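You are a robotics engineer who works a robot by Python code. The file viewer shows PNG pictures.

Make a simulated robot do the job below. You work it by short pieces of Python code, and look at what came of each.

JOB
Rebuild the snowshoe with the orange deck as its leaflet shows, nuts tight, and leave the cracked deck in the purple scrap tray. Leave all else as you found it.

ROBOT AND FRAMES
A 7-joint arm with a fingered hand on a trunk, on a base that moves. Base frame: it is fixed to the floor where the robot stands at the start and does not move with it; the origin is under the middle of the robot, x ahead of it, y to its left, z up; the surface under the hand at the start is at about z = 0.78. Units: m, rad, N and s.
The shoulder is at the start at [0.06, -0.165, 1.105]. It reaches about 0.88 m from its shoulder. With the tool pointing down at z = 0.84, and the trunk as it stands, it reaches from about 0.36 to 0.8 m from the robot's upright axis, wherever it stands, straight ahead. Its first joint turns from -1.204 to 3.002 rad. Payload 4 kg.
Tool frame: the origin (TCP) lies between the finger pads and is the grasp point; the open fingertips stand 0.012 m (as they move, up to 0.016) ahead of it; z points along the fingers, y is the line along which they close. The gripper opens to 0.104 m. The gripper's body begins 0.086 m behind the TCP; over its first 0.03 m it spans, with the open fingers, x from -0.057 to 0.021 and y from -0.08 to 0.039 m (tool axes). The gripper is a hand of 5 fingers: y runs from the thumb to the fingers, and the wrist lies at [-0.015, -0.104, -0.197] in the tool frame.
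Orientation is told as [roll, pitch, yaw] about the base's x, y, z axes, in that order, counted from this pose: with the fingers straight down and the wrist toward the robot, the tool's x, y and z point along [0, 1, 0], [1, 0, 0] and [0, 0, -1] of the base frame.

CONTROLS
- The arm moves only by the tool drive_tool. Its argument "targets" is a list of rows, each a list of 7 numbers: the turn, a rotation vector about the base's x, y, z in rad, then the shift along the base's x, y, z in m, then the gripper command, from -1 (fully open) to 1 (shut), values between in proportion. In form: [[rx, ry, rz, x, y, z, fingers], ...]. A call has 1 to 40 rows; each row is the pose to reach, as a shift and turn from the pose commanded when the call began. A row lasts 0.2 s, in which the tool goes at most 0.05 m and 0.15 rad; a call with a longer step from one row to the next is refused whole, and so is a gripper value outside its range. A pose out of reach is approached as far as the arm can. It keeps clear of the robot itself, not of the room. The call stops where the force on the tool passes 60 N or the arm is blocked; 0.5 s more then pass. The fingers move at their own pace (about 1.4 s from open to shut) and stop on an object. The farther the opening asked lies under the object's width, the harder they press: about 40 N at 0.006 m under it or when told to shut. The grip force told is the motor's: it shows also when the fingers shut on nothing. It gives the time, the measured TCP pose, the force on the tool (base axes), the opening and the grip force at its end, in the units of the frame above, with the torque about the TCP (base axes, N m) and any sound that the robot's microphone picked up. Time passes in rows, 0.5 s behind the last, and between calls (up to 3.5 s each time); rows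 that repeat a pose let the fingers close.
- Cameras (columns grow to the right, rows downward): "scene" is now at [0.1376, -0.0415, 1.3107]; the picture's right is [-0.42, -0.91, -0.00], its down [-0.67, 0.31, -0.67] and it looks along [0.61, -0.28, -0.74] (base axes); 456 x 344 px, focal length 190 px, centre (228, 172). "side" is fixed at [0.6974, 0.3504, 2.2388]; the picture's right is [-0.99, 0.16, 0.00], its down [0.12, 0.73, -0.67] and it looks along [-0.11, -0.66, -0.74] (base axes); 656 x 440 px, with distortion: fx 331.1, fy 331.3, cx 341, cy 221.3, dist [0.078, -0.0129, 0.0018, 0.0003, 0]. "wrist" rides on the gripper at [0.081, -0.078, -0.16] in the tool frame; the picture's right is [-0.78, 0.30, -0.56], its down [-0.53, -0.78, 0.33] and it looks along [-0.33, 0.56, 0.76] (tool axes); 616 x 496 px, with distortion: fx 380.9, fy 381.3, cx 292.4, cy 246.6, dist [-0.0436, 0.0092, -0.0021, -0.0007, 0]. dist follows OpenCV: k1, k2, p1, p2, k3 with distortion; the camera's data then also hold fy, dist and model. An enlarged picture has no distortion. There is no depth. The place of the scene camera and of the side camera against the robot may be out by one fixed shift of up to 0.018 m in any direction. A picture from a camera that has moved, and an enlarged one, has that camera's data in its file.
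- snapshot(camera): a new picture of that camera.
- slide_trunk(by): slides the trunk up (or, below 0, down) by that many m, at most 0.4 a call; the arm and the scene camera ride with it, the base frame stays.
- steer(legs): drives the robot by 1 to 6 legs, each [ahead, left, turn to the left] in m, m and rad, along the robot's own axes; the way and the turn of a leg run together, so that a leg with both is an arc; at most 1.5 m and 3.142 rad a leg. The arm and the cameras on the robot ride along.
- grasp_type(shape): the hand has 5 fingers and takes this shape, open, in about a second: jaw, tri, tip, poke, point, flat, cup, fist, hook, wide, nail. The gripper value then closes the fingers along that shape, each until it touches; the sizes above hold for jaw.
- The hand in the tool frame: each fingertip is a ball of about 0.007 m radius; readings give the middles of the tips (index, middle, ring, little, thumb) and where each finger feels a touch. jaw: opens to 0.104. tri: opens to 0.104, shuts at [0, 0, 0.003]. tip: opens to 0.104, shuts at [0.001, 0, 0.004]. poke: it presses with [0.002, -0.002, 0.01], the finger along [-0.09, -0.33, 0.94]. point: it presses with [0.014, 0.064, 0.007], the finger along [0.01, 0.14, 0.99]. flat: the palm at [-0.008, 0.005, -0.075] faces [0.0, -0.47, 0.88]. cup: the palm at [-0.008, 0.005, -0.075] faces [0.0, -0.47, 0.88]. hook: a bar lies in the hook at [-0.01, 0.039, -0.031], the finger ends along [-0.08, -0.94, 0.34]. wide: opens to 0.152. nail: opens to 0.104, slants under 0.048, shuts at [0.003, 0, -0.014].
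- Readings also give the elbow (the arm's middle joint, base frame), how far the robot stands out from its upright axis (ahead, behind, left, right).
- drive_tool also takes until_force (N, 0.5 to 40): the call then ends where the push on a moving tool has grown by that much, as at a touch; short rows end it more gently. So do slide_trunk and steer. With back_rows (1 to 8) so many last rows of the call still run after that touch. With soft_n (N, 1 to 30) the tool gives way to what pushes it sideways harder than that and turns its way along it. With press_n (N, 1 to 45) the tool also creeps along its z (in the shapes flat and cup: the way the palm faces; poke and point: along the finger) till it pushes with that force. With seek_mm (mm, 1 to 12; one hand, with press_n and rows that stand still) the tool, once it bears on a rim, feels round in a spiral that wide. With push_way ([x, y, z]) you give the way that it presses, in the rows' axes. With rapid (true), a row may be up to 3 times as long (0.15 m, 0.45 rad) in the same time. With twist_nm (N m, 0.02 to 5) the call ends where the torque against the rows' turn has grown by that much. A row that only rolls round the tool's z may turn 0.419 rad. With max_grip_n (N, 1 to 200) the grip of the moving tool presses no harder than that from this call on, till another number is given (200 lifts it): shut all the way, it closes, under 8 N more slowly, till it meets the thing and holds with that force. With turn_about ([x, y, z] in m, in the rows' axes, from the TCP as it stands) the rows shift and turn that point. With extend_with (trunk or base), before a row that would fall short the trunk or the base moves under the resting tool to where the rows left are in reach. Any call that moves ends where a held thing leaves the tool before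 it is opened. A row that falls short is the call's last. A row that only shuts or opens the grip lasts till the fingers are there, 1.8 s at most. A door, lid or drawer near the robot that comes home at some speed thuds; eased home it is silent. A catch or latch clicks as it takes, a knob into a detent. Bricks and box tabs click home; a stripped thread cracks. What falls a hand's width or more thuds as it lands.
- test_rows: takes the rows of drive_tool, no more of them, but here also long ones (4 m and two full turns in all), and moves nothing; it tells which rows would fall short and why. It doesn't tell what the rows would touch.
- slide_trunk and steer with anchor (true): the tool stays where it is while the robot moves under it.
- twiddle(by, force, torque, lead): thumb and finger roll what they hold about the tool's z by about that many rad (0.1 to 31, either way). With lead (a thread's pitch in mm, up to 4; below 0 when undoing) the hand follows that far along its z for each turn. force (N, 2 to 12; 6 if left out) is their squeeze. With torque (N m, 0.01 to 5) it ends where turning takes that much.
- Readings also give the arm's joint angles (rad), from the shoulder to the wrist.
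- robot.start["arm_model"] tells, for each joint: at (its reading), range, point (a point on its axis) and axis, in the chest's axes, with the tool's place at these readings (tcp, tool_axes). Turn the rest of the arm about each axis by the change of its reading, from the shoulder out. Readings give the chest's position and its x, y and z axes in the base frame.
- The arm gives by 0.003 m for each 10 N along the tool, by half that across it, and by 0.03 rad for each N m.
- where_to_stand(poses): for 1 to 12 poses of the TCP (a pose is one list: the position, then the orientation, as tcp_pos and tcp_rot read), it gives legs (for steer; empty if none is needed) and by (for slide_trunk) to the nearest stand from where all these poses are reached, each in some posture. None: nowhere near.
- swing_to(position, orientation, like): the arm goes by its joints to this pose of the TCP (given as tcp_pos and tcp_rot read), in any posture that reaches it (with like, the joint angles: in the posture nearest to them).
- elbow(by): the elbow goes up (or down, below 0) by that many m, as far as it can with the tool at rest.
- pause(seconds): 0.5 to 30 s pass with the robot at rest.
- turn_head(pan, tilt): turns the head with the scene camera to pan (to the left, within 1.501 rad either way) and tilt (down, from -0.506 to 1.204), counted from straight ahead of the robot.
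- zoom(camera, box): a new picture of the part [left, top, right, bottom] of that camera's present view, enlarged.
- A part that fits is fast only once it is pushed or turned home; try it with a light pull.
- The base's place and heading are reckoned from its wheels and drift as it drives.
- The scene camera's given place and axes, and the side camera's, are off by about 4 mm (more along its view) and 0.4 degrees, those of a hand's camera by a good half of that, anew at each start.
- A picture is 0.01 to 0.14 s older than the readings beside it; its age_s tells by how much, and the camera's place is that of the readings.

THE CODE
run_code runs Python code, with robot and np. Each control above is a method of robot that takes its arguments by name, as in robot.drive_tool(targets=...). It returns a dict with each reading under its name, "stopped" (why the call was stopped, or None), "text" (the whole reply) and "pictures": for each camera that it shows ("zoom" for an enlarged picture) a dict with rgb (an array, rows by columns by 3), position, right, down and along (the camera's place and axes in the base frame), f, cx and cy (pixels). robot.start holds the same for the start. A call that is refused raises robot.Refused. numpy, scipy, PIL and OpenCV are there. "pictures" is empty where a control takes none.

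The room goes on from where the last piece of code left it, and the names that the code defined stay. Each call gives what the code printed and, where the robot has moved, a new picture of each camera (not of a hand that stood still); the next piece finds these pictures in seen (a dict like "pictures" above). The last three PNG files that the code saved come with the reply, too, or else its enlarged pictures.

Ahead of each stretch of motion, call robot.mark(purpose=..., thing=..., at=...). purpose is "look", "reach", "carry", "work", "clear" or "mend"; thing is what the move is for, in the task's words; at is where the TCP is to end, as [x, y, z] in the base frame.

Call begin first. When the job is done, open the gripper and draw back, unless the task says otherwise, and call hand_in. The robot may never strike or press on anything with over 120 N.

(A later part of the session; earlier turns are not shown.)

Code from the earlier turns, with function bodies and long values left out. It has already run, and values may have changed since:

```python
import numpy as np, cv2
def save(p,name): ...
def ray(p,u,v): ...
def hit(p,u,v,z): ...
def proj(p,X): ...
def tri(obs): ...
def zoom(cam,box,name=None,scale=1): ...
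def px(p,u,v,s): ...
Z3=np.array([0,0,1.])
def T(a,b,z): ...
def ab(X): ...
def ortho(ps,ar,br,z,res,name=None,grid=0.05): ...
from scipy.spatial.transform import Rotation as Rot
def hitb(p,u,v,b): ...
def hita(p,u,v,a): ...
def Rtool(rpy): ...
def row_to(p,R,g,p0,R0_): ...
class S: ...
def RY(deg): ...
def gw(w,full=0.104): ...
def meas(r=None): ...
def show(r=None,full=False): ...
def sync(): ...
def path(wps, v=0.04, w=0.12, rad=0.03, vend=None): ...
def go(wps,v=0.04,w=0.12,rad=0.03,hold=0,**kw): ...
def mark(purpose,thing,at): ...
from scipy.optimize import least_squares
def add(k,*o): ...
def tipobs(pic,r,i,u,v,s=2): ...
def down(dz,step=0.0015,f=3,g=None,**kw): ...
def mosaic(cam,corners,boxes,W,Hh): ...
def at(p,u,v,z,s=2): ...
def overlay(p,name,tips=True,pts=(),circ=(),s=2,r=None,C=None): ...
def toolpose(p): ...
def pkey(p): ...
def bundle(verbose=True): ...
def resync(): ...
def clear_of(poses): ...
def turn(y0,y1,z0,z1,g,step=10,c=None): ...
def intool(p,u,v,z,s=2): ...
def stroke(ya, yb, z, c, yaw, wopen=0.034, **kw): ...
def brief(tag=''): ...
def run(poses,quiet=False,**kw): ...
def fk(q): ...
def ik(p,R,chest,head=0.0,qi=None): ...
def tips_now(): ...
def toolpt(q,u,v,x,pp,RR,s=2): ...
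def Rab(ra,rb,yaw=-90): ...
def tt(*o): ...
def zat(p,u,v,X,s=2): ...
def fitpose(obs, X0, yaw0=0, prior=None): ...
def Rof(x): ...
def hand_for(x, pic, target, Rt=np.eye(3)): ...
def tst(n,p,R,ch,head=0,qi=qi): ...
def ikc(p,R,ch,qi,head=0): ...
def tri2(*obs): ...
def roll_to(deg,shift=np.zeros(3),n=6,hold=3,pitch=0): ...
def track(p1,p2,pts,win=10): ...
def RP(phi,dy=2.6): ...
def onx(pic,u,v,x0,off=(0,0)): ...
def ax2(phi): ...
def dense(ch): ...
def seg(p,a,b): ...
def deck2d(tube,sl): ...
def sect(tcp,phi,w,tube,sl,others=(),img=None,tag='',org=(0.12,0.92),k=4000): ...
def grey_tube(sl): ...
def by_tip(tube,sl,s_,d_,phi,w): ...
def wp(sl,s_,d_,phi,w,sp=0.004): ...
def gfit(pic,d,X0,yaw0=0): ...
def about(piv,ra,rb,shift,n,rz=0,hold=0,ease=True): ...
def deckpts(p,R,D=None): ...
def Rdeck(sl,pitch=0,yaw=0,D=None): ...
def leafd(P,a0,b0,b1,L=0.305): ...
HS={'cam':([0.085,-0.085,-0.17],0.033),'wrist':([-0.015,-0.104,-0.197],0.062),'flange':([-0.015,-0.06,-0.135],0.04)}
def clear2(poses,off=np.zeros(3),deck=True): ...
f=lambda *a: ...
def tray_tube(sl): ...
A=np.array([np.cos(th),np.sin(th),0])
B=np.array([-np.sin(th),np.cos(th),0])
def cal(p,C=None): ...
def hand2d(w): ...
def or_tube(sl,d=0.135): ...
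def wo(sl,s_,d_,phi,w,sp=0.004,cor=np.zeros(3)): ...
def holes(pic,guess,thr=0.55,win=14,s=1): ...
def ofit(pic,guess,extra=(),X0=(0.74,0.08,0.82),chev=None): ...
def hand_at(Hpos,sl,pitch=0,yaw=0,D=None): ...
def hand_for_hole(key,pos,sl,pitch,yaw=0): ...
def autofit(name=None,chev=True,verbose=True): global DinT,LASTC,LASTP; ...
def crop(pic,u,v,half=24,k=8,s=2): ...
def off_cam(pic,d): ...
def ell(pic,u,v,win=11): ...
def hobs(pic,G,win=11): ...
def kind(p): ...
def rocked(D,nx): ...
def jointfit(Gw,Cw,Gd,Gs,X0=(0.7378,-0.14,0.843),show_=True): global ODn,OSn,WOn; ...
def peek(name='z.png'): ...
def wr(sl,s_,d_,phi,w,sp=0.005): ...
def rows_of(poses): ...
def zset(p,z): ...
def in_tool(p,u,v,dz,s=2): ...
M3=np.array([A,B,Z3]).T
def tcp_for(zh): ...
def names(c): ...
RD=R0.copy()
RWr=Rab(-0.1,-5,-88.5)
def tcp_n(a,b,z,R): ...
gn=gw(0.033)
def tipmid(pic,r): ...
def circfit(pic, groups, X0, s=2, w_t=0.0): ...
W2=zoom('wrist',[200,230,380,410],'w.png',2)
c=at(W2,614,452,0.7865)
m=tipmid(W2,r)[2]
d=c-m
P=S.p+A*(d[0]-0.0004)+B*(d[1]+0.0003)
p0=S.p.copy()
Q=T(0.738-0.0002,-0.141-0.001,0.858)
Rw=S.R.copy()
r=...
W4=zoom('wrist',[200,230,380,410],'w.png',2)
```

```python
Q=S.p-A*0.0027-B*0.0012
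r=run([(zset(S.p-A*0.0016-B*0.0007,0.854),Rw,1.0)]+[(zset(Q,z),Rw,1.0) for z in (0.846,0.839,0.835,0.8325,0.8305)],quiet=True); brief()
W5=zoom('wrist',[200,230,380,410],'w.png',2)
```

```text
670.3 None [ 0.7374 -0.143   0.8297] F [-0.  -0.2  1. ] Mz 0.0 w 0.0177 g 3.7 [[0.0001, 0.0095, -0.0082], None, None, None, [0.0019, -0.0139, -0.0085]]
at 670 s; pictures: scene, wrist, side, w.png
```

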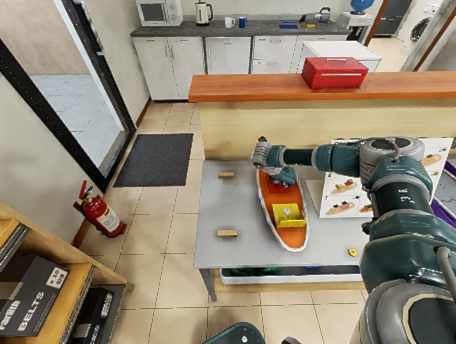

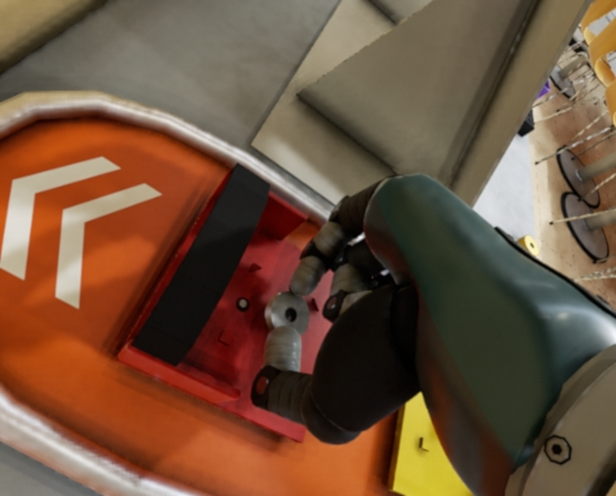

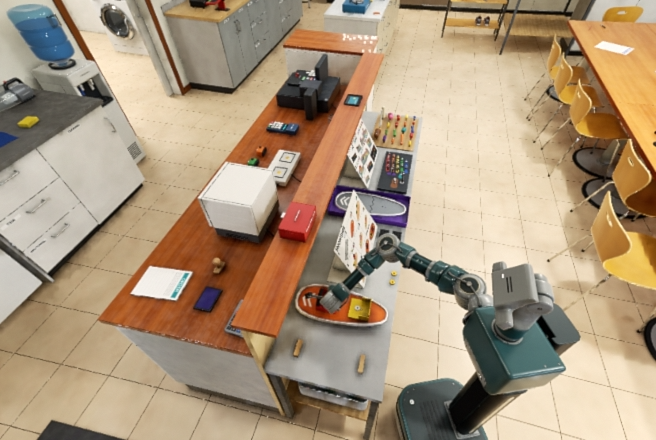

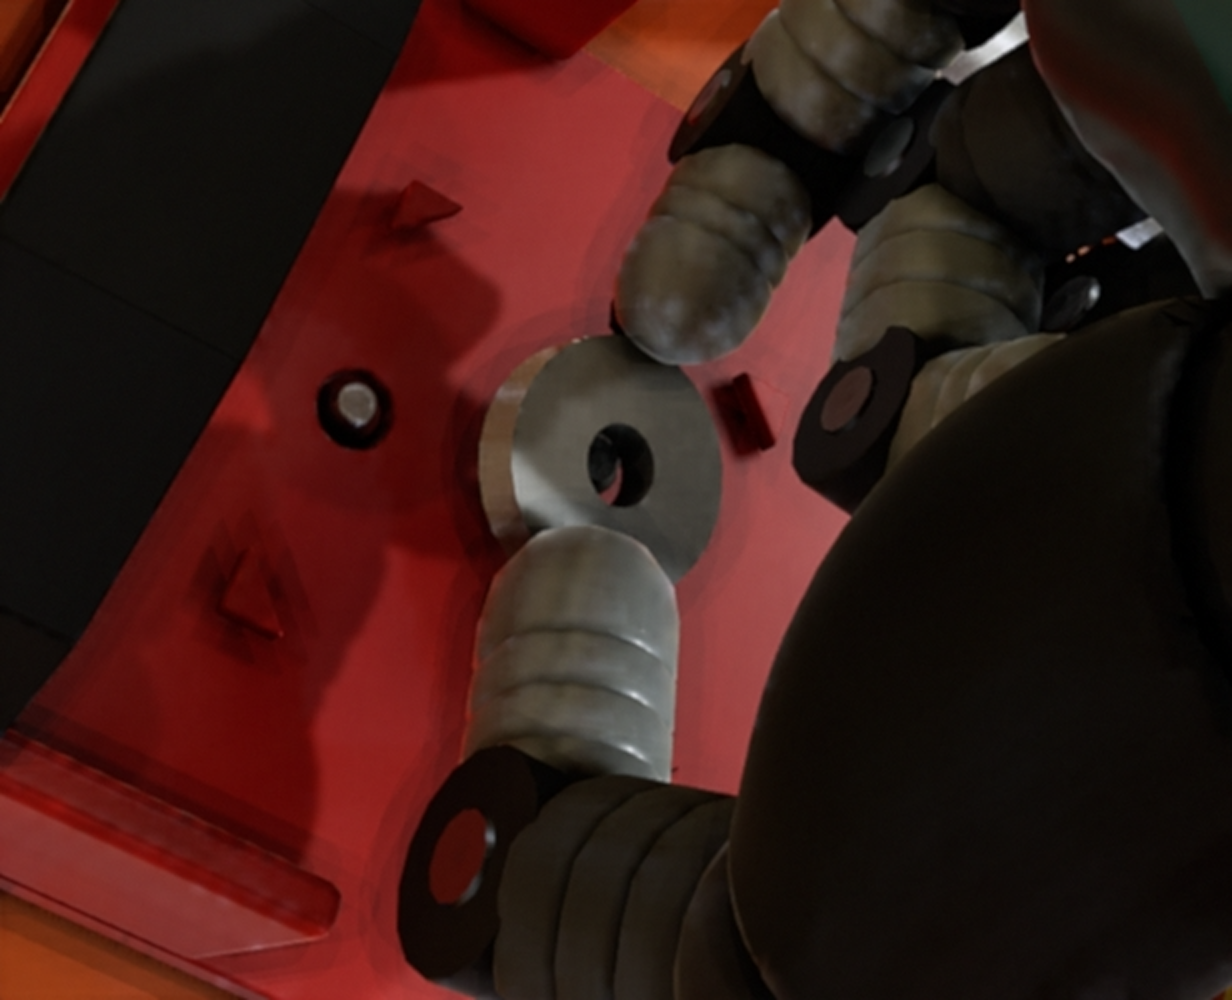

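```python
Q=S.p+A*0.0005-B*0.0004
r=run([(zset(Q,z),Rw,1.0) for z in (0.829,0.827,0.825,0.823)],quiet=True,until_force=4); brief()
p=zoom('wrist',[200,230,380,410],'w.png',2)
```

```text
671.5 None [ 0.7366 -0.1431  0.8212] F [ 0.7 -1.   0.6] Mz 0.01 w 0.0177 g 3.4 [[0.001, 0.0101, -0.0089], None, None, None, [0.0, -0.0113, -0.008]]
at 672 s; pictures: scene, wrist, side, w.png
```

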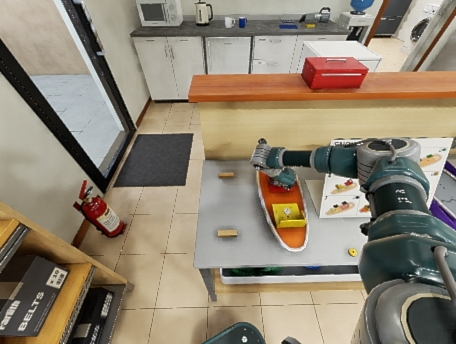

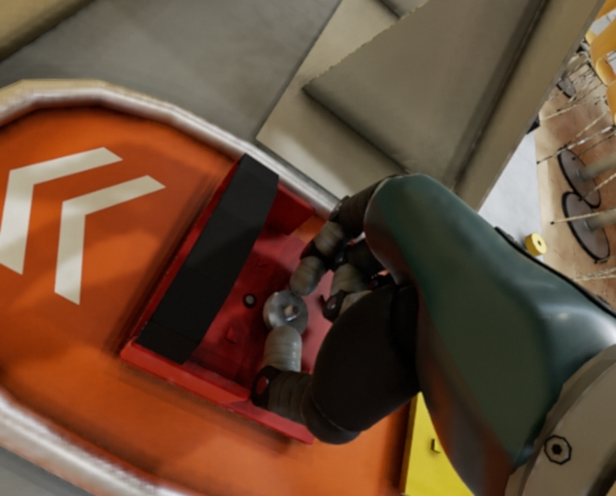

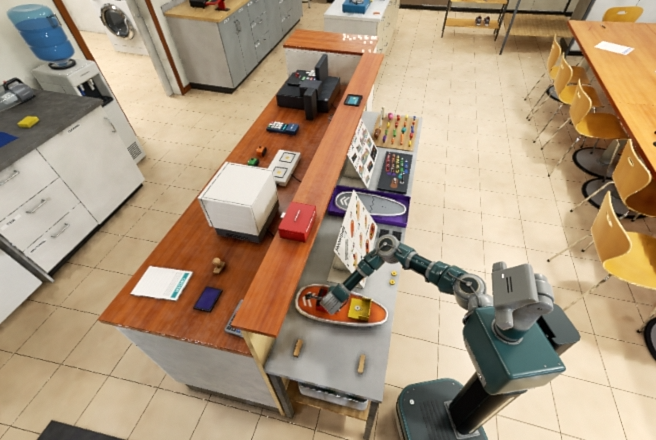

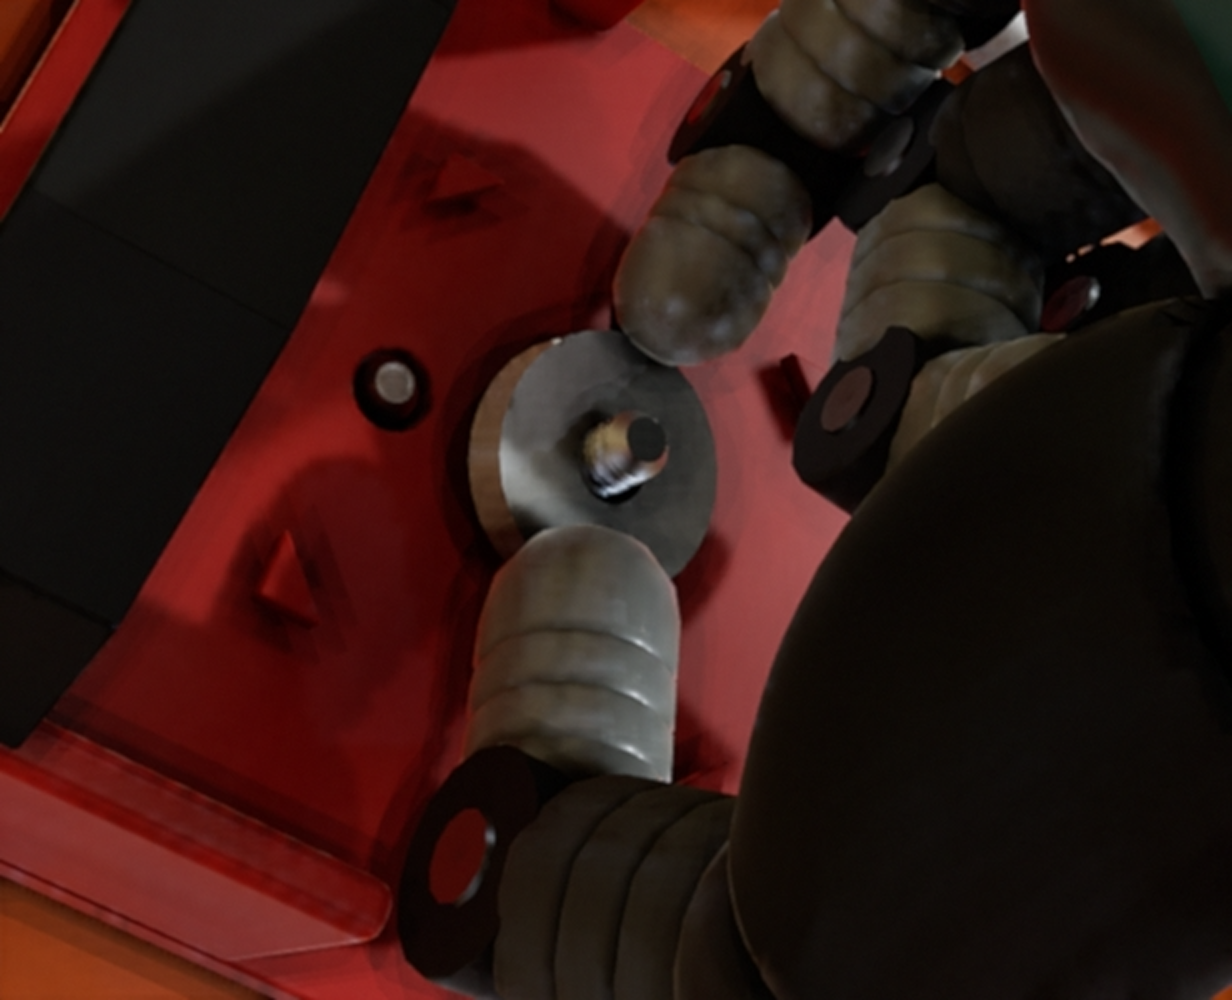

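```python
mark('clear','white washer',zset(Q,0.865))
r=run([(S.p.copy(),Rw,gn)]+[(zset(Q,z),Rw,gn) for z in (0.83,0.845)]+[(zset(Q-A*0.003,0.859),Rw,gn),(zset(Q-A*0.008,0.868),Rw,gn)],quiet=True); brief()
W6=zoom('wrist',[160,230,380,430],'w0.png',2)
Q=T(0.468,-0.341,0.825)
mark('reach','brass nut',zset(Q,0.7926))
r=go([(T(0.61,-0.17,0.882),RD,gn),(T(0.49,-0.30,0.872),RD,gn),(Q,RD,gn,0.025)],quiet=True); brief()
r=robot.grasp_type(shape='tip'); S.r=r; S.g=-1.0; brief()
N1=zoom('wrist',[160,200,420,440],'w.png',2)
```

```text
673.7 None [ 0.7276 -0.1446  0.8686] F [ 0.1  0.4 -0.1] Mz 0.0 w 0.0328 g 0.1 None 
 677.1 None [ 0.4698 -0.3421  0.8255] F [ 0.4 -0.1 -0.5] Mz 0.0 w 0.0329 g 0.1 None 
 678.0 None [ 0.4697 -0.3421  0.8255] F [ 0.1 -0.1 -0.7] Mz 0.02 w 0.1017 g 0.0 None 
at 678 s; pictures: scene, wrist, side, w0.png, w.png
```

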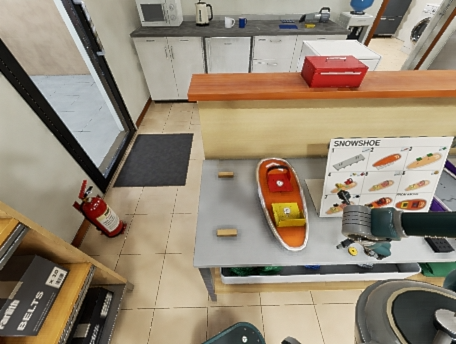

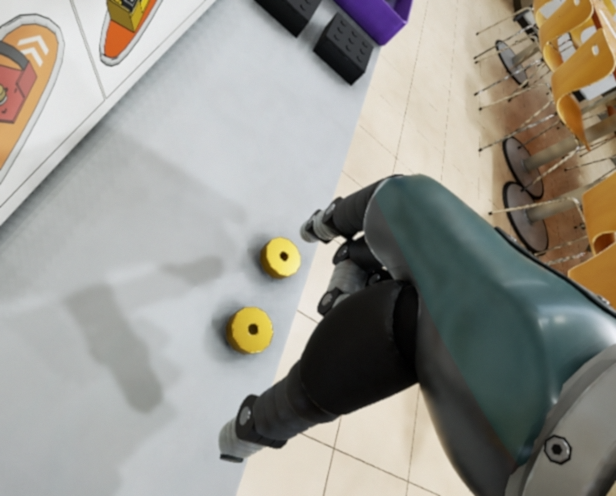

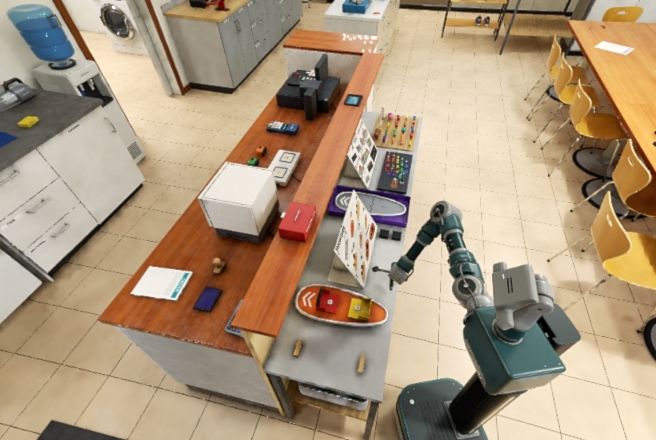

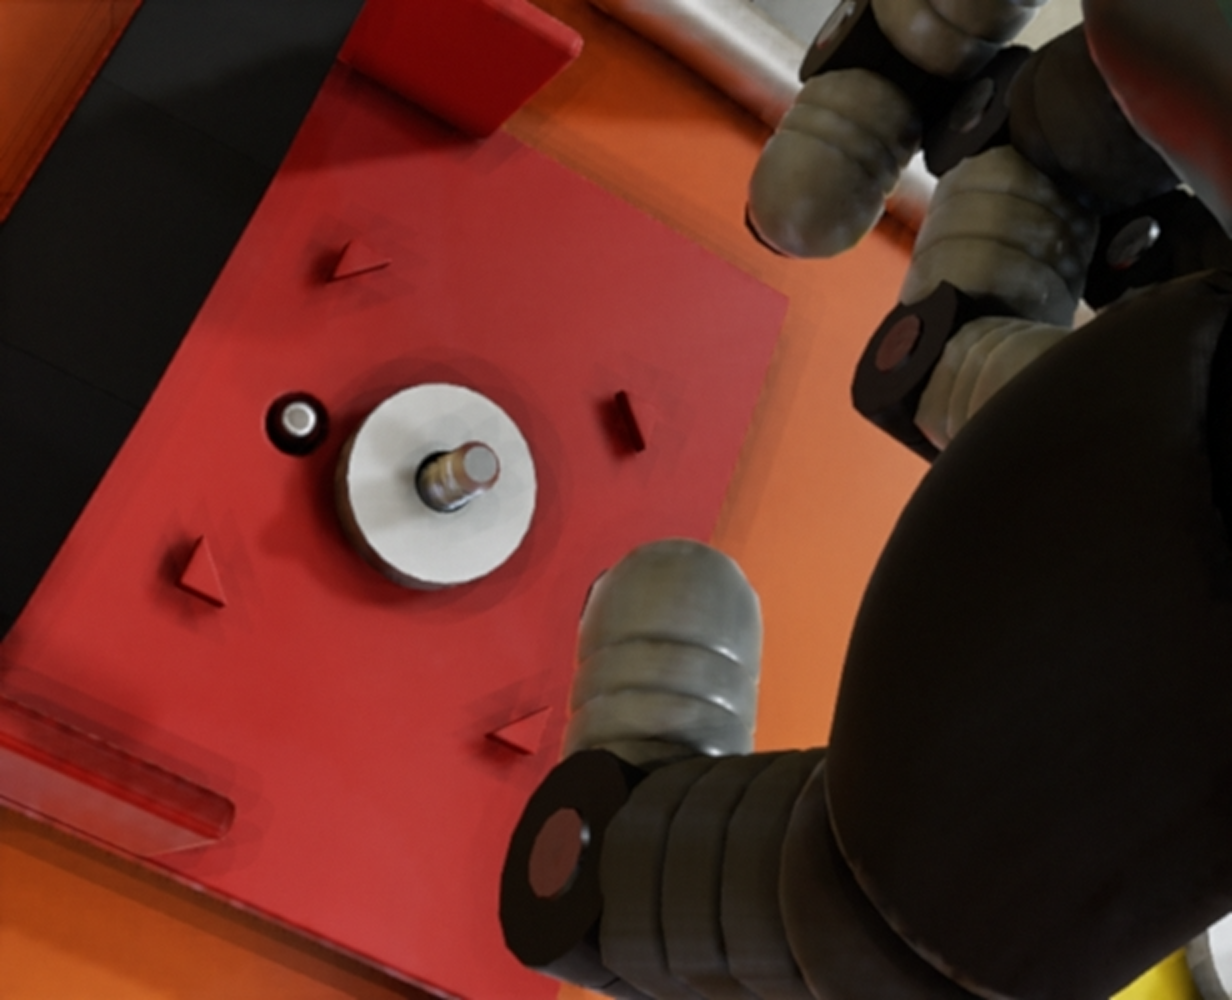

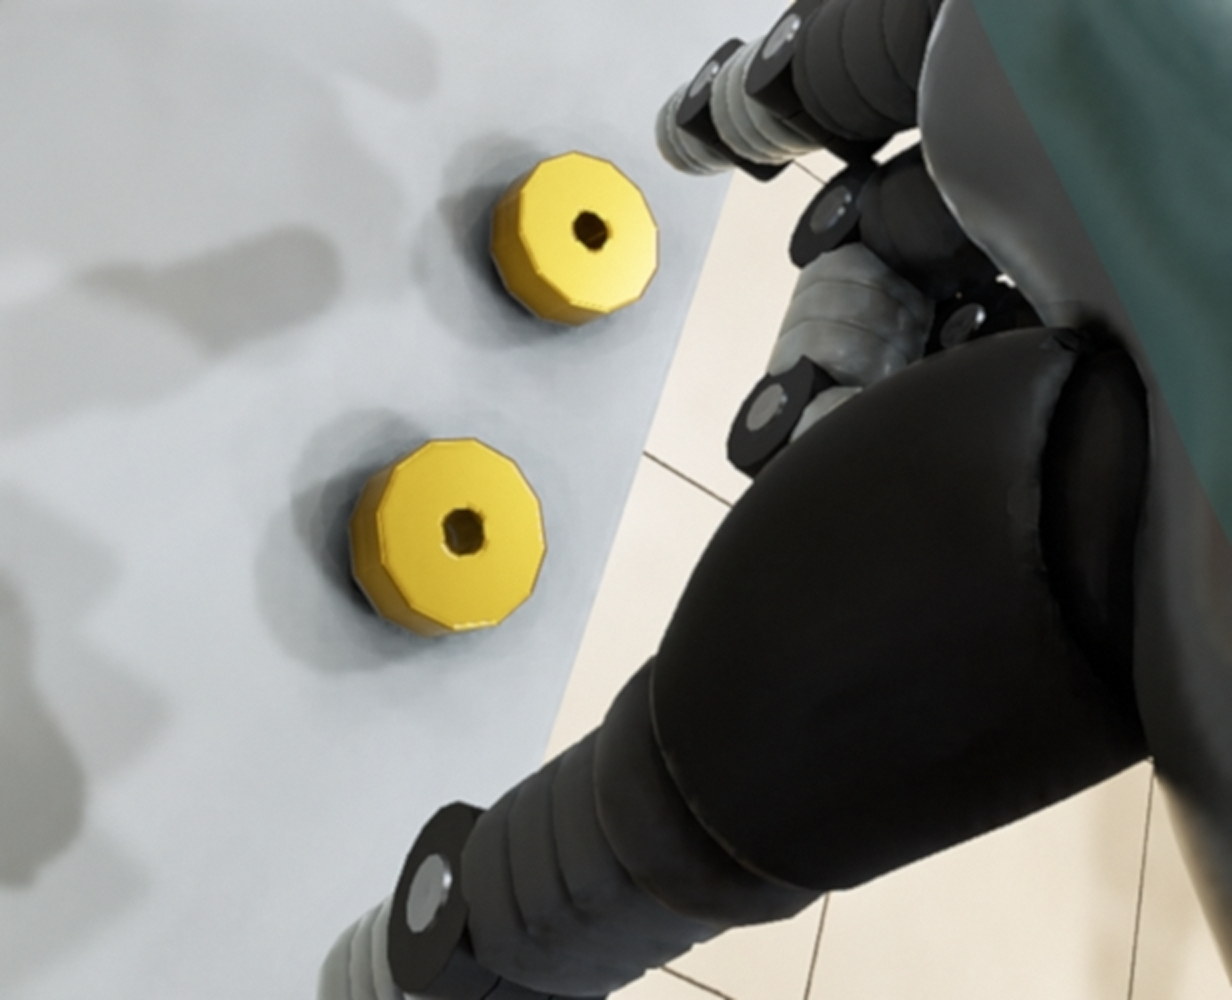

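```python
cor=S.p-toolpose(N1)[0]; print('cor',np.round(ab(cor),4),np.round(ab(Rot.from_matrix(toolpose(N1)[1]@S.R.T).as_rotvec())*57.3,2))
def nutfit(pic,pts,z,s=2):
    X=np.array([at(pic,u,v,z,s)[:2] for u,v in pts])
    sol=least_squares(lambda x:np.linalg.norm(X-x[:2],axis=1)-x[2],np.r_[X.mean(0),0.0125]).x
    an=np.degrees(np.arctan2(X[:,1]-sol[1],X[:,0]-sol[0])); ph=np.degrees(np.angle(np.mean(np.exp(1j*np.radians(an*12)))))/12
    print('centre',np.round(sol[:2],4),'R',round(sol[2],5),'corner phase',round(ph,1),'flat normals at',round((ph+30)%30-15,1),'+30k'); return sol,ph
n2=[(429,440),(474,439),(513,460),(539,499),(546,547),(530,594),(498,623),(453,629),(413,607),(385,567),(378,515),(395,466)]
n1=[(540,161),(575,152),(611,162),(641,190),(659,232),(657,273),(638,302),(606,313),(568,304),(537,274),(520,232),(520,190)]
nutfit(N1,n2,0.7918); nutfit(N1,n1,0.7918)
print(HS)
for yw in range(-170,31,20): print(yw,clear2([(T(0.6076,-0.1405,0.839),RY(yw),1)],deck=False))
print(S.r['text'])
```

```text
cor [-0.0003  0.0014 -0.0015] [-0.28  0.03 -0.22]
centre [ 0.4671 -0.3431] R 0.01345 corner phase -13.3 flat normals at 1.7 +30k
centre [ 0.4652 -0.3974] R 0.01366 corner phase 3.6 flat normals at -11.4 +30k
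{'cam': ([0.085, -0.085, -0.17], 0.033), 'wrist': ([-0.015, -0.104, -0.197], 0.062), 'flange': ([-0.015, -0.06, -0.135], 0.04), 'kn0': ([0.01, 0.027, -0.085], 0.014), 'pip0': ([0.01, 0.03, -0.035], 0.011), 'bk0': ([0.01, 0.005, -0.115], 0.02), 'kn1': ([-0.015, 0.027, -0.085], 0.014), 'pip1': ([-0.015, 0.03, -0.035], 0.011), 'bk1': ([-0.015, 0.005, -0.115], 0.02), 'kn2': ([-0.043, 0.027, -0.085], 0.014), 'pip2': ([-0.043, 0.03, -0.035], 0.011), 'bk2': ([-0.043, 0.005, -0.115], 0.02)}
-170 {'leaf1': (0.03, 'cam', 0), 'leaf2': (0.781, 'cam', 0), 'counter': (0.098, 'wrist', 0), 'panel': (0.161, 'wrist', 0)}
-150 {'leaf1': (0.065, 'cam', 0), 'leaf2': (0.817, 'cam', 0), 'counter': (0.111, 'wrist', 0), 'panel': (0.173, 'cam', 0)}
-130 {'leaf1': (0.098, 'pip0', 0), 'leaf2': (0.846, 'pip0', 0), 'counter': (0.133, 'wrist', 0), 'panel': (0.17, 'cam', 0)}
-110 {'leaf1': (0.093, 'pip0', 0), 'leaf2': (0.843, 'pip0', 0), 'counter': (0.141, 'cam', 0), 'panel': (0.18, 'cam', 0)}
-90 {'leaf1': (0.092, 'pip0', 0), 'leaf2': (0.843, 'pip0', 0), 'counter': (0.157, 'cam', 0), 'panel': (0.204, 'cam', 0)}
-70 {'leaf1': (0.092, 'pip1', 0), 'leaf2': (0.836, 'pip2', 0), 'counter': (0.182, 'cam', 0), 'panel': (0.239, 'cam', 0)}
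-50 {'leaf1': (0.08, 'pip2', 0), 'leaf2': (0.826, 'pip2', 0), 'counter': (0.214, 'cam', 0), 'panel': (0.279, 'cam', 0)}
-30 {'leaf1': (0.072, 'pip2', 0), 'leaf2': (0.822, 'pip2', 0), 'counter': (0.249, 'cam', 0), 'panel': (0.28, 'kn0', 0)}
-10 {'leaf1': (0.072, 'pip2', 0), 'leaf2': (0.824, 'pip2', 0), 'counter': (0.264, 'bk0', 0), 'panel': (0.28, 'kn0', 0)}
10 {'leaf1': (0.081, 'pip2', 0), 'leaf2': (0.829, 'bk2', 0), 'counter': (0.26, 'bk2', 0), 'panel': (0.274, 'kn2', 0)}
30 {'leaf1': (0.088, 'bk2', 0), 'leaf2': (0.797, 'wrist', 0), 'counter': (0.251, 'bk2', 0), 'panel': (0.264, 'kn2', 0)}
time_s: 678.0
tcp_pos: [0.2963, -0.4999, 0.8255]
tcp_rot: [-0.003, -0.002, -1.983]
ft_force: [0.1, -0.1, -0.7]
moment: [0.0, 0.01, 0.02]
width: 0.1017
grip_force: 0.0
shape: tip
fingertips: [[-0.0003, 0.0579, 0.0033], [-0.0091, -0.0034, -0.0465], [-0.0248, -0.0077, -0.0552], [-0.0366, -0.0078, -0.0612], [0.0005, -0.0587, 0.0025]]
joint angles: [1.054, 1.775, -1.974, 2.105, -2.429, 1.325, -0.435]
elbow: [0.132, -0.4827, 1.2642]
trunk travel left (down, up): [-0.744, 0.166]
robot x, y, heading: [0.118, 0.0149, 0.006]
stands out: [0.266, 0.24, 0.24, 0.583]
chest position: [0.1175, 0.0139, 1.2434]
chest axes: [[1.0, 0.005, -0.0003], [-0.005, 1.0, 0.0041], [0.0003, -0.0041, 1.0]]
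head pan, tilt: [-0.429, 0.831]
at 678 s; pictures: none, as the robot has not moved
```

```python
print(np.round(ab(S.p),4),S.g, np.allclose(RY(-90),RD))
gt=gw(0.038); Rn=RY(-88.5); Q=T(0.468,-0.3408,0.7965)
mark('reach','brass nut',zset(Q,0.7926))
r=go([(zset(Q,0.808),Rn,gt,0.004),(Q,Rn,gt,0.006)],quiet=True,hold=1); brief()
N2=zoom('wrist',[200,230,380,410],'w.png',2); print(np.round(tipmid(N2,r),4), r['fingertips'])
```

```text
[ 0.468 -0.341  0.825] -1.0 True
 680.2 None [ 0.4696 -0.3407  0.7964] F [-0.6 -0.1 -0.6] Mz 0.0 w 0.0385 g 0.1 None 
[[ 0.4703 -0.3654  0.7917]
 [ 0.4687 -0.3125  0.7931]
 [ 0.4695 -0.339   0.7924]] [[-0.0003, 0.0255, 0.0048], [-0.0093, -0.0037, -0.0478], [-0.0243, -0.0074, -0.0558], [-0.0366, -0.0078, -0.0612], [-0.0007, -0.0274, 0.0033]]
at 680 s; pictures: scene, wrist, side, w.png
```

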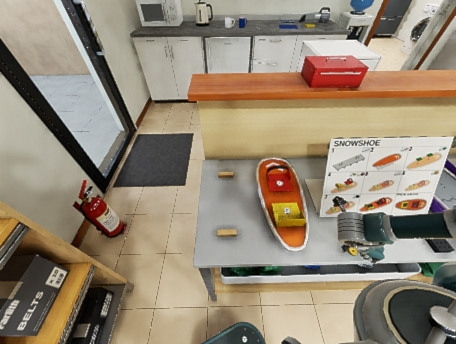

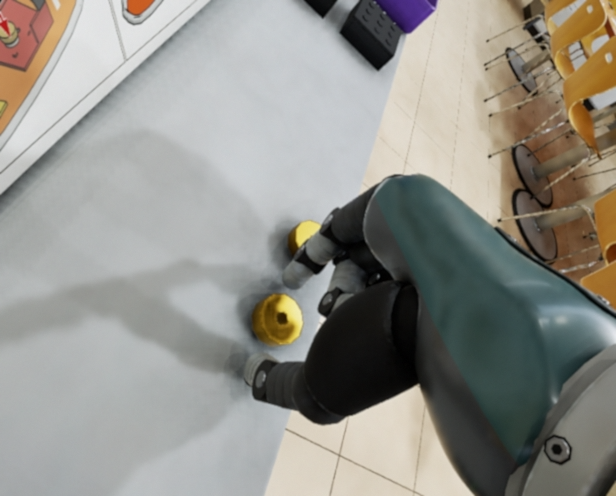

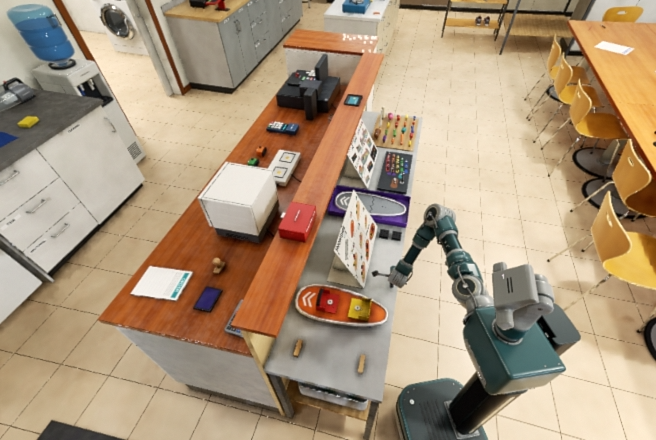

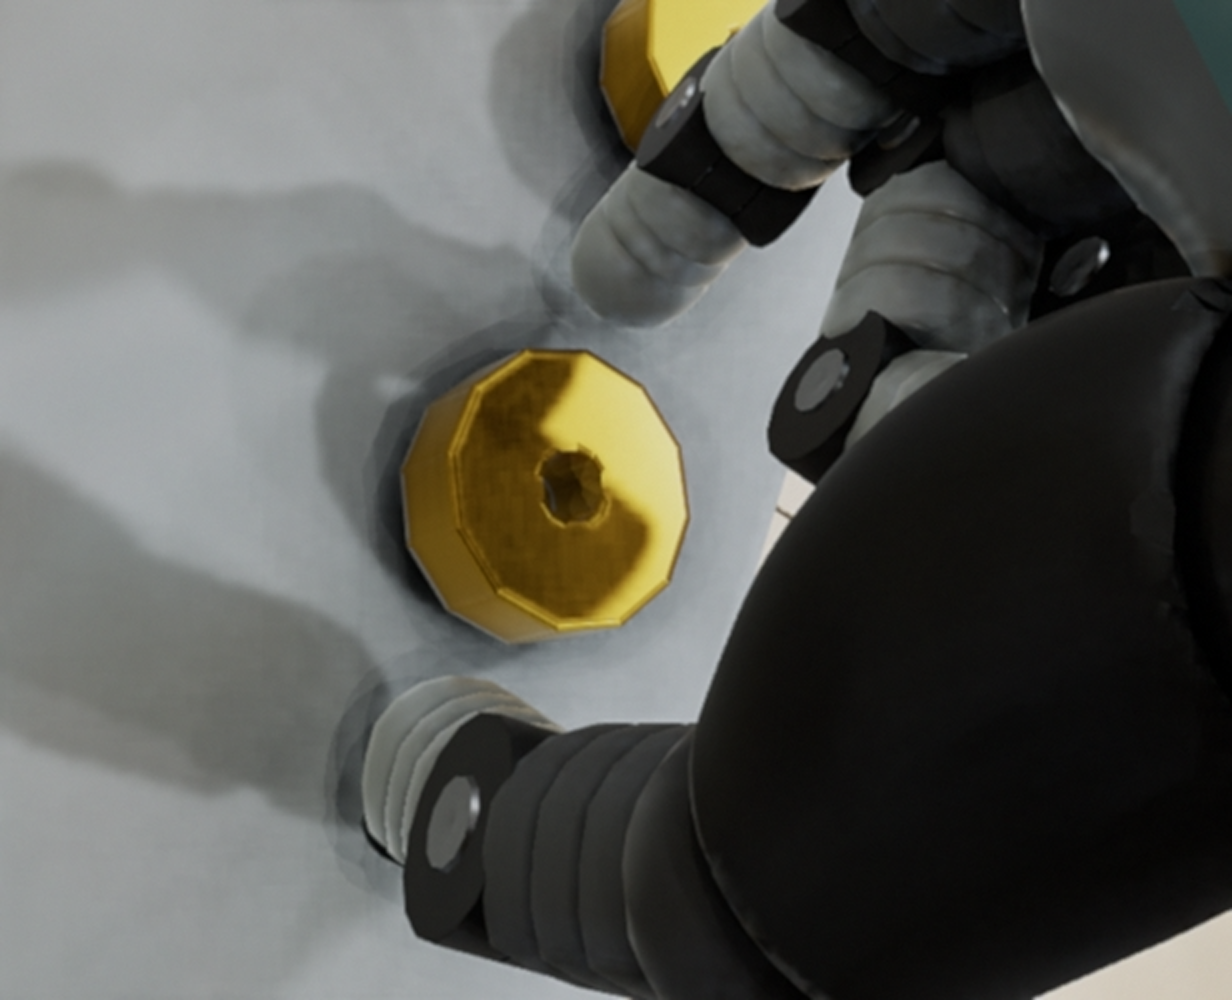

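```python
top=[(524,350),(583,351),(640,386),(681,447),(690,518),(671,583),(623,625),(556,631),(497,592),(459,529),(450,455),(473,388)]
bot=[(401,470),(409,542),(447,610),(509,644),(424,408)]; btop=[(450,455),(459,529),(497,592),(556,631),(473,388)]
Bm=np.array([at(N2,u,v,0.7815)[:2] for u,v in bot])
for z in (0.7915,0.7925,0.7935):
    Tm=np.array([at(N2,u,v,z)[:2] for u,v in btop]); print(z,np.round((Tm-Bm).mean(0),4)); nutfit(N2,top,z)
print(np.round(ab(S.p-toolpose(N2)[0]),4))
```

```text
0.7915 [0.0003 0.0005]
centre [ 0.4681 -0.3415] R 0.01353 corner phase -13.5 flat normals at 1.5 +30k
0.7925 [0.0008 0.0009]
centre [ 0.4686 -0.341 ] R 0.01345 corner phase -13.5 flat normals at 1.5 +30k
0.7935 [0.0012 0.0014]
centre [ 0.4691 -0.3405] R 0.01337 corner phase -13.5 flat normals at 1.5 +30k
[-0.002  -0.0009  0.    ]
at 680 s; pictures: none, as the robot has not moved
```

```python
P=zset(S.p-A*0.0015-B*0.0022,0.7926)
r=run([(zset(P,0.7945),Rn,gt),(P,Rn,gt)],quiet=True); brief()
r=run([(P,Rn,1.0)],quiet=True,max_grip_n=6); brief()
mark('carry','brass nut',T(0.6076,-0.1405,0.846))
r=run([(P+Z3*d,Rn,1.0) for d in (0.002,0.006,0.012)],quiet=True); brief()
N3=zoom('wrist',[200,230,380,410],'w.png',2); print(r['fingertips'])
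```

```text
680.9 None [ 0.469  -0.3406  0.7915] F [ 0.7 -0.4  2.9] Mz -0.01 w 0.0384 g 0.1 [[0.0035, 0.0276, 0.0114], None, None, None, [0.0038, -0.0306, 0.0123]] 
 681.6 None [ 0.4686 -0.3406  0.7918] F [-0.7 -0.3  3.1] Mz 0.03 w 0.0235 g 0.0 [[0.0014, 0.0223, 0.0135], None, None, None, [0.0026, -0.022, 0.0111]] 
 682.8 None [ 0.4686 -0.3426  0.8032] F [-0.  -0.2 -0.1] Mz -0.01 w 0.0196 g 5.9 [[0.0002, 0.0119, 0.0047], None, None, None, [-0.0016, -0.0134, 0.0032]] 
[[-0.0002, 0.0171, 0.0045], [-0.0081, -0.0029, -0.0539], [-0.025, -0.0067, -0.0618], [-0.0361, -0.0073, -0.0661], [-0.0005, -0.0188, 0.0037]]
at 683 s; pictures: scene, wrist, side, w.png
```

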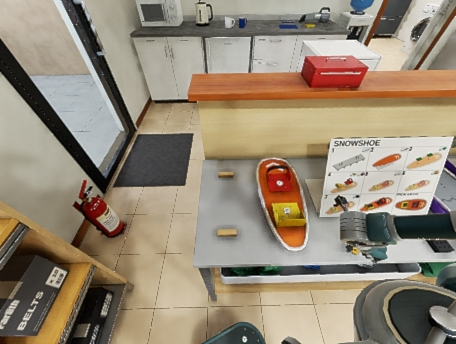

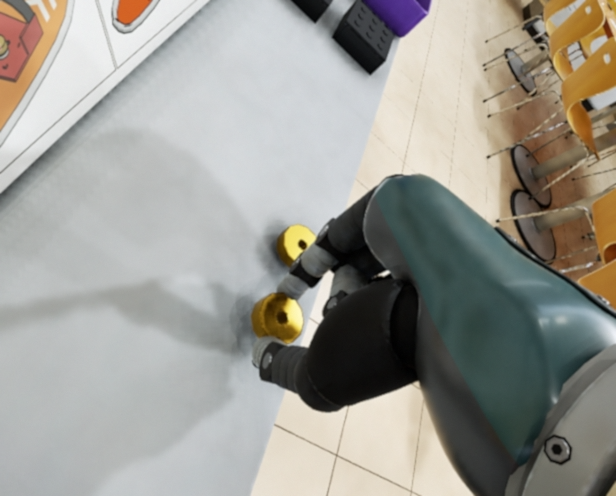

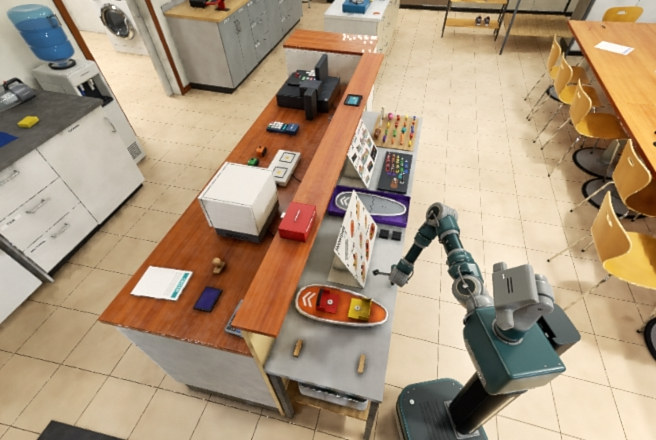

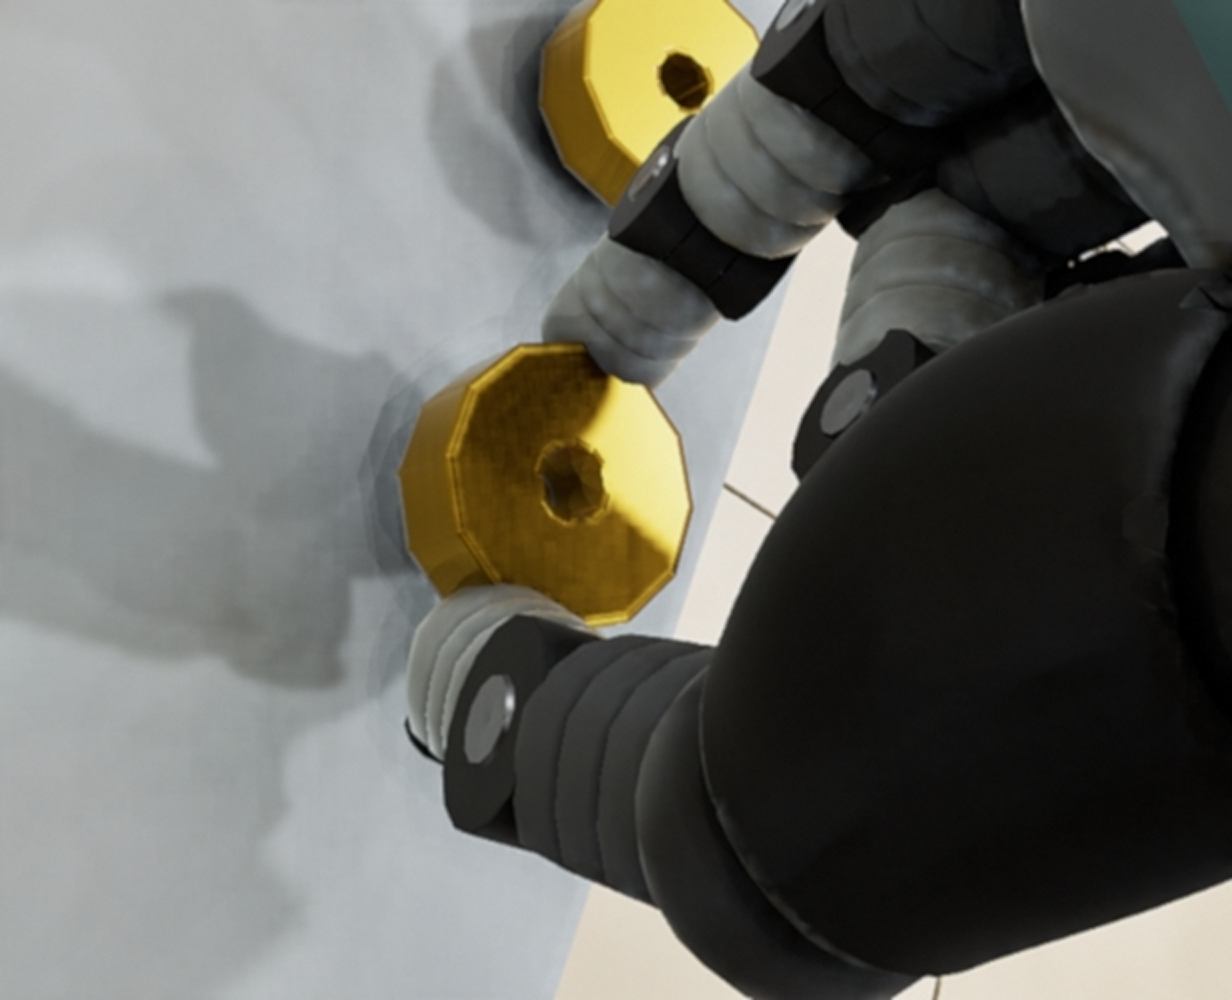

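```python
top3=[(520,343),(582,344),(650,387),(681,440),(693,512),(674,578),(626,622),(459,527),(447,452),(469,383)]
bot3=[(398,472),(408,546),(423,406)]
x=circfit(N3,[(0.01353,0,top3),(0.01353,-0.0095,bot3)],[0.468,-0.3416,0.803])
pp,Rp=toolpose(N3); NOFF=Rp.T@(M3@x[:3]-pp); print(NOFF)
ps=path([(T(0.475,-0.33,0.86),Rn,1.0),(T(0.56,-0.19,0.882),RY(-45),1.0),(T(0.6076,-0.1405,0.872),RY(-28.5),1.0),(T(0.6076,-0.1405,0.846),RY(-28.5),1.0)])
ps+=[(T(0.6076,-0.1405,0.845),RY(y),1.0) for y in np.arange(-28.5,-149,-15)]
print(len(ps)); r_=robot.test_rows(targets=rows_of(ps)); print(r_['text'])
```

```text
centre [ 0.4658 -0.3431  0.8016] tilt [2.4 1.4] rms 0.071 rel TCP [-0.0002 -0.0007 -0.0019]
[-0.00023959  0.00072407  0.00194286]
21
every row is in reach
fingertips at the last pose, as now bent (base frame): [[0.487, -0.372, 0.84], [0.506, -0.361, 0.898], [0.508, -0.344, 0.906], [0.506, -0.333, 0.911], [0.523, -0.367, 0.841]]
at 683 s; pictures: scene, wrist, side
```

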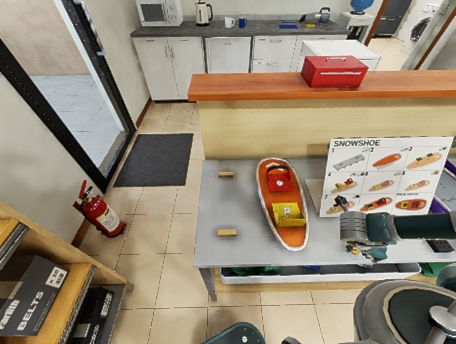

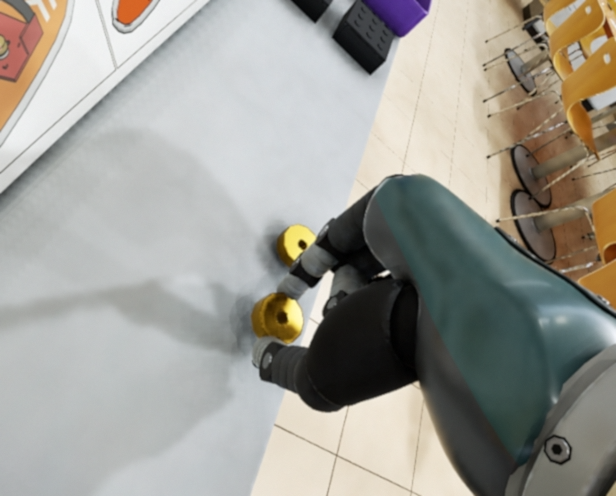

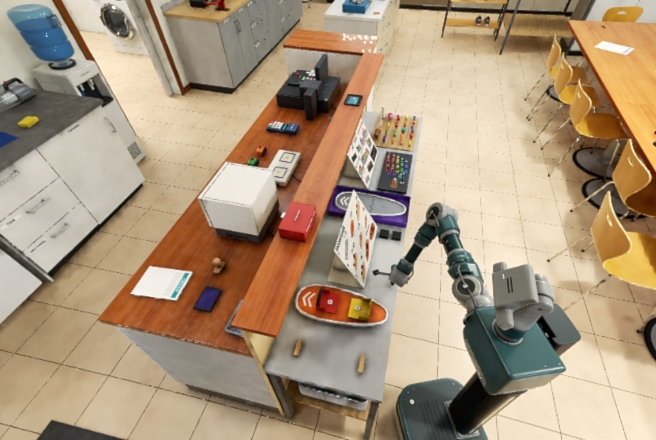

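```python
Rs=RY(-28.5); Q=T(0.6076,-0.1408,0.879)
r=go([(T(0.475,-0.33,0.862),Rn,1.0,0.025),(T(0.555,-0.195,0.888),RY(-48),1.0,0.03),(Q,Rs,1.0,0.02)],quiet=True,hold=1); brief()
N4=zoom('wrist',[200,230,380,410],'w.png',2)
```

```text
686.7 None [ 0.6083 -0.1409  0.8786] F [-0.8 -0.  -0.1] Mz -0.01 w 0.0188 g 5.9 [[0.0006, 0.0119, 0.0039], None, None, None, [-0.0011, -0.0132, 0.0026]]
at 687 s; pictures: scene, wrist, side, w.png
```

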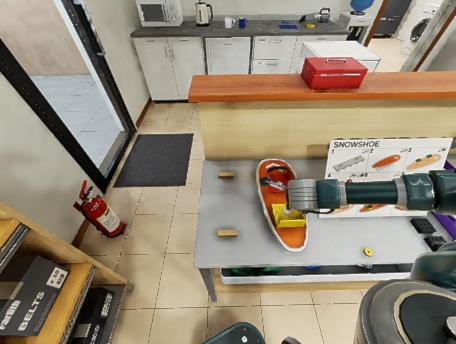

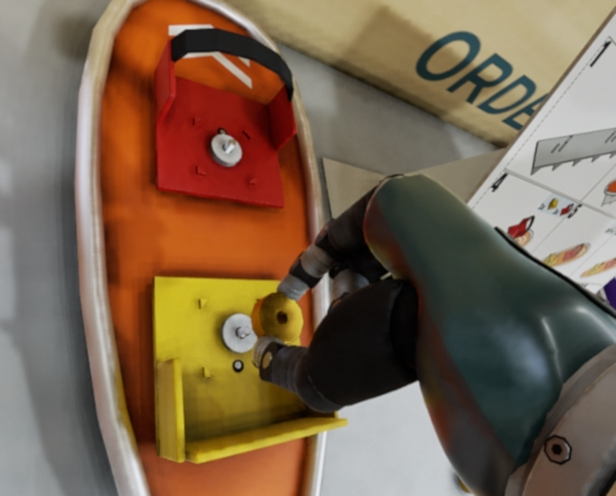

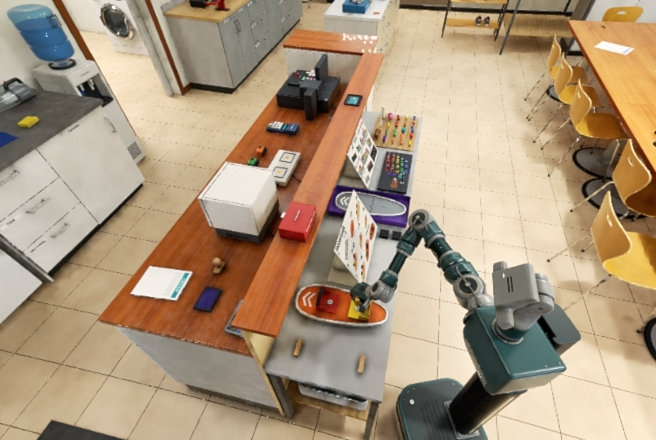

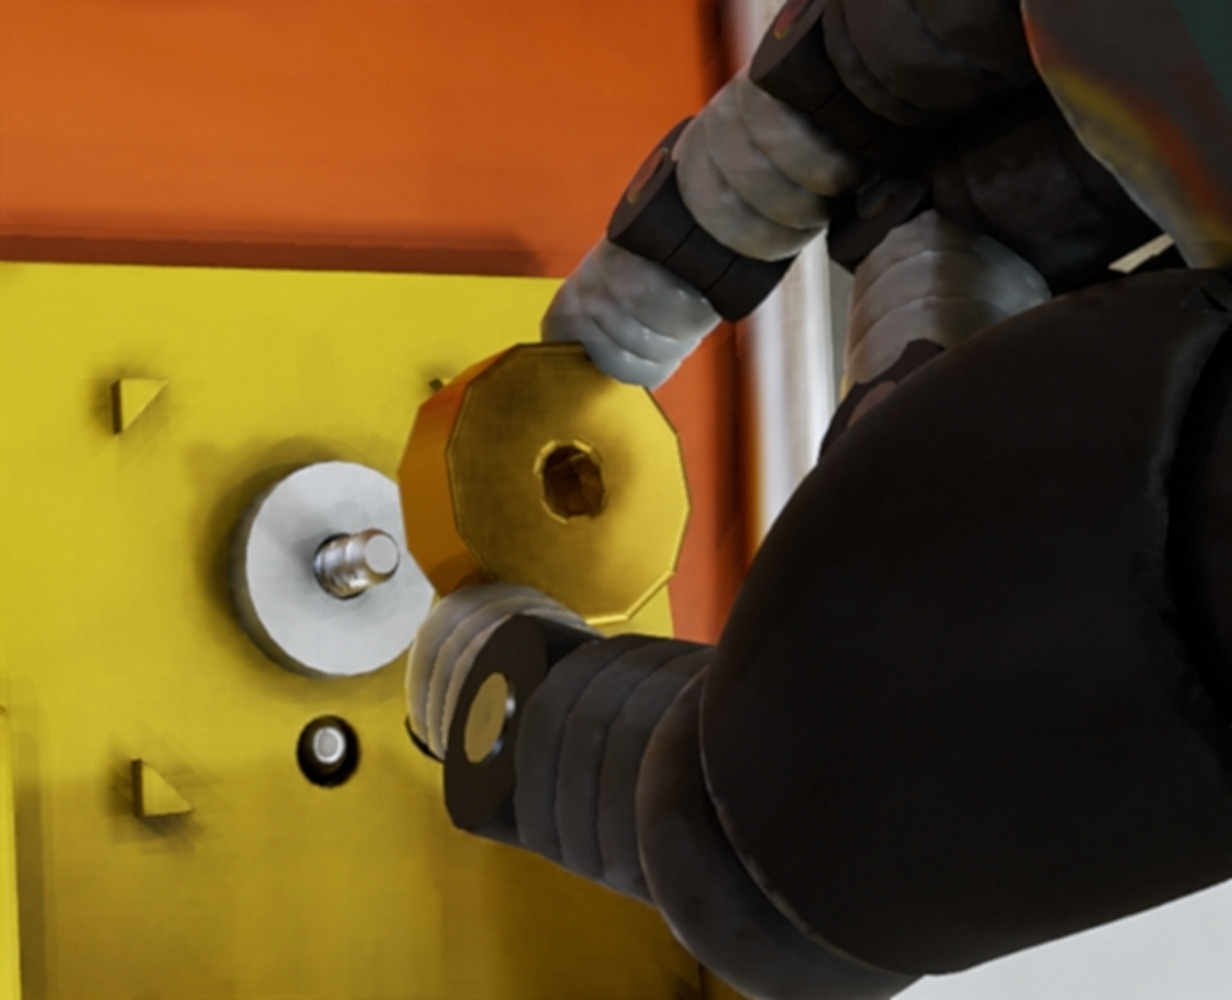

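```python
top4=[(518,343),(581,344),(649,387),(679,438),(691,510),(673,577),(626,621),(457,527),(445,452),(467,383)]
bot4=[(396,474),(406,548),(421,406)]
x=circfit(N4,[(0.01353,0,top4),(0.01353,-0.0095,bot4)],[0.608,-0.141,0.877])
pp,Rp=toolpose(N4); print(np.round(Rp.T@(M3@x[:3]-pp),4),np.round(ab(S.p-pp),4),np.round(ab(Rot.from_matrix(Rp@S.R.T).as_rotvec())*57.3,2))
print('stud',f(N4,381,552,0.8385),'pin',f(N4,328,743,0.8227))
xw=circfit(N4,[(0.0115,0,[(246,560),(262,500),(300,468),(345,461),(390,480),(425,625),(390,665),(340,676),(280,650)])],[0.608,-0.141,0.8287],w_t=30)
print(f(N4,571,481,0.8775),f(N4,571,481,0.8765))
```

```text
centre [ 0.6079 -0.1401  0.8772] tilt [0.1 2.4] rms 0.067 rel TCP [ 0.0005 -0.0003 -0.0019]
[-0.      0.0006  0.0019] [ 0.0002 -0.0011 -0.    ] [-0.07 -0.19 -0.14]
stud [ 0.6077 -0.1404  0.8385] pin [ 0.5895 -0.1406  0.8227]
centre [ 0.6069 -0.1382  0.8337] tilt [0.  0.1] rms 0.091 rel TCP [-0.0005  0.0015 -0.0453]
[ 0.6077 -0.1396  0.8775] [ 0.6079 -0.1403  0.8765]
at 687 s; pictures: none, as the robot has not moved
```

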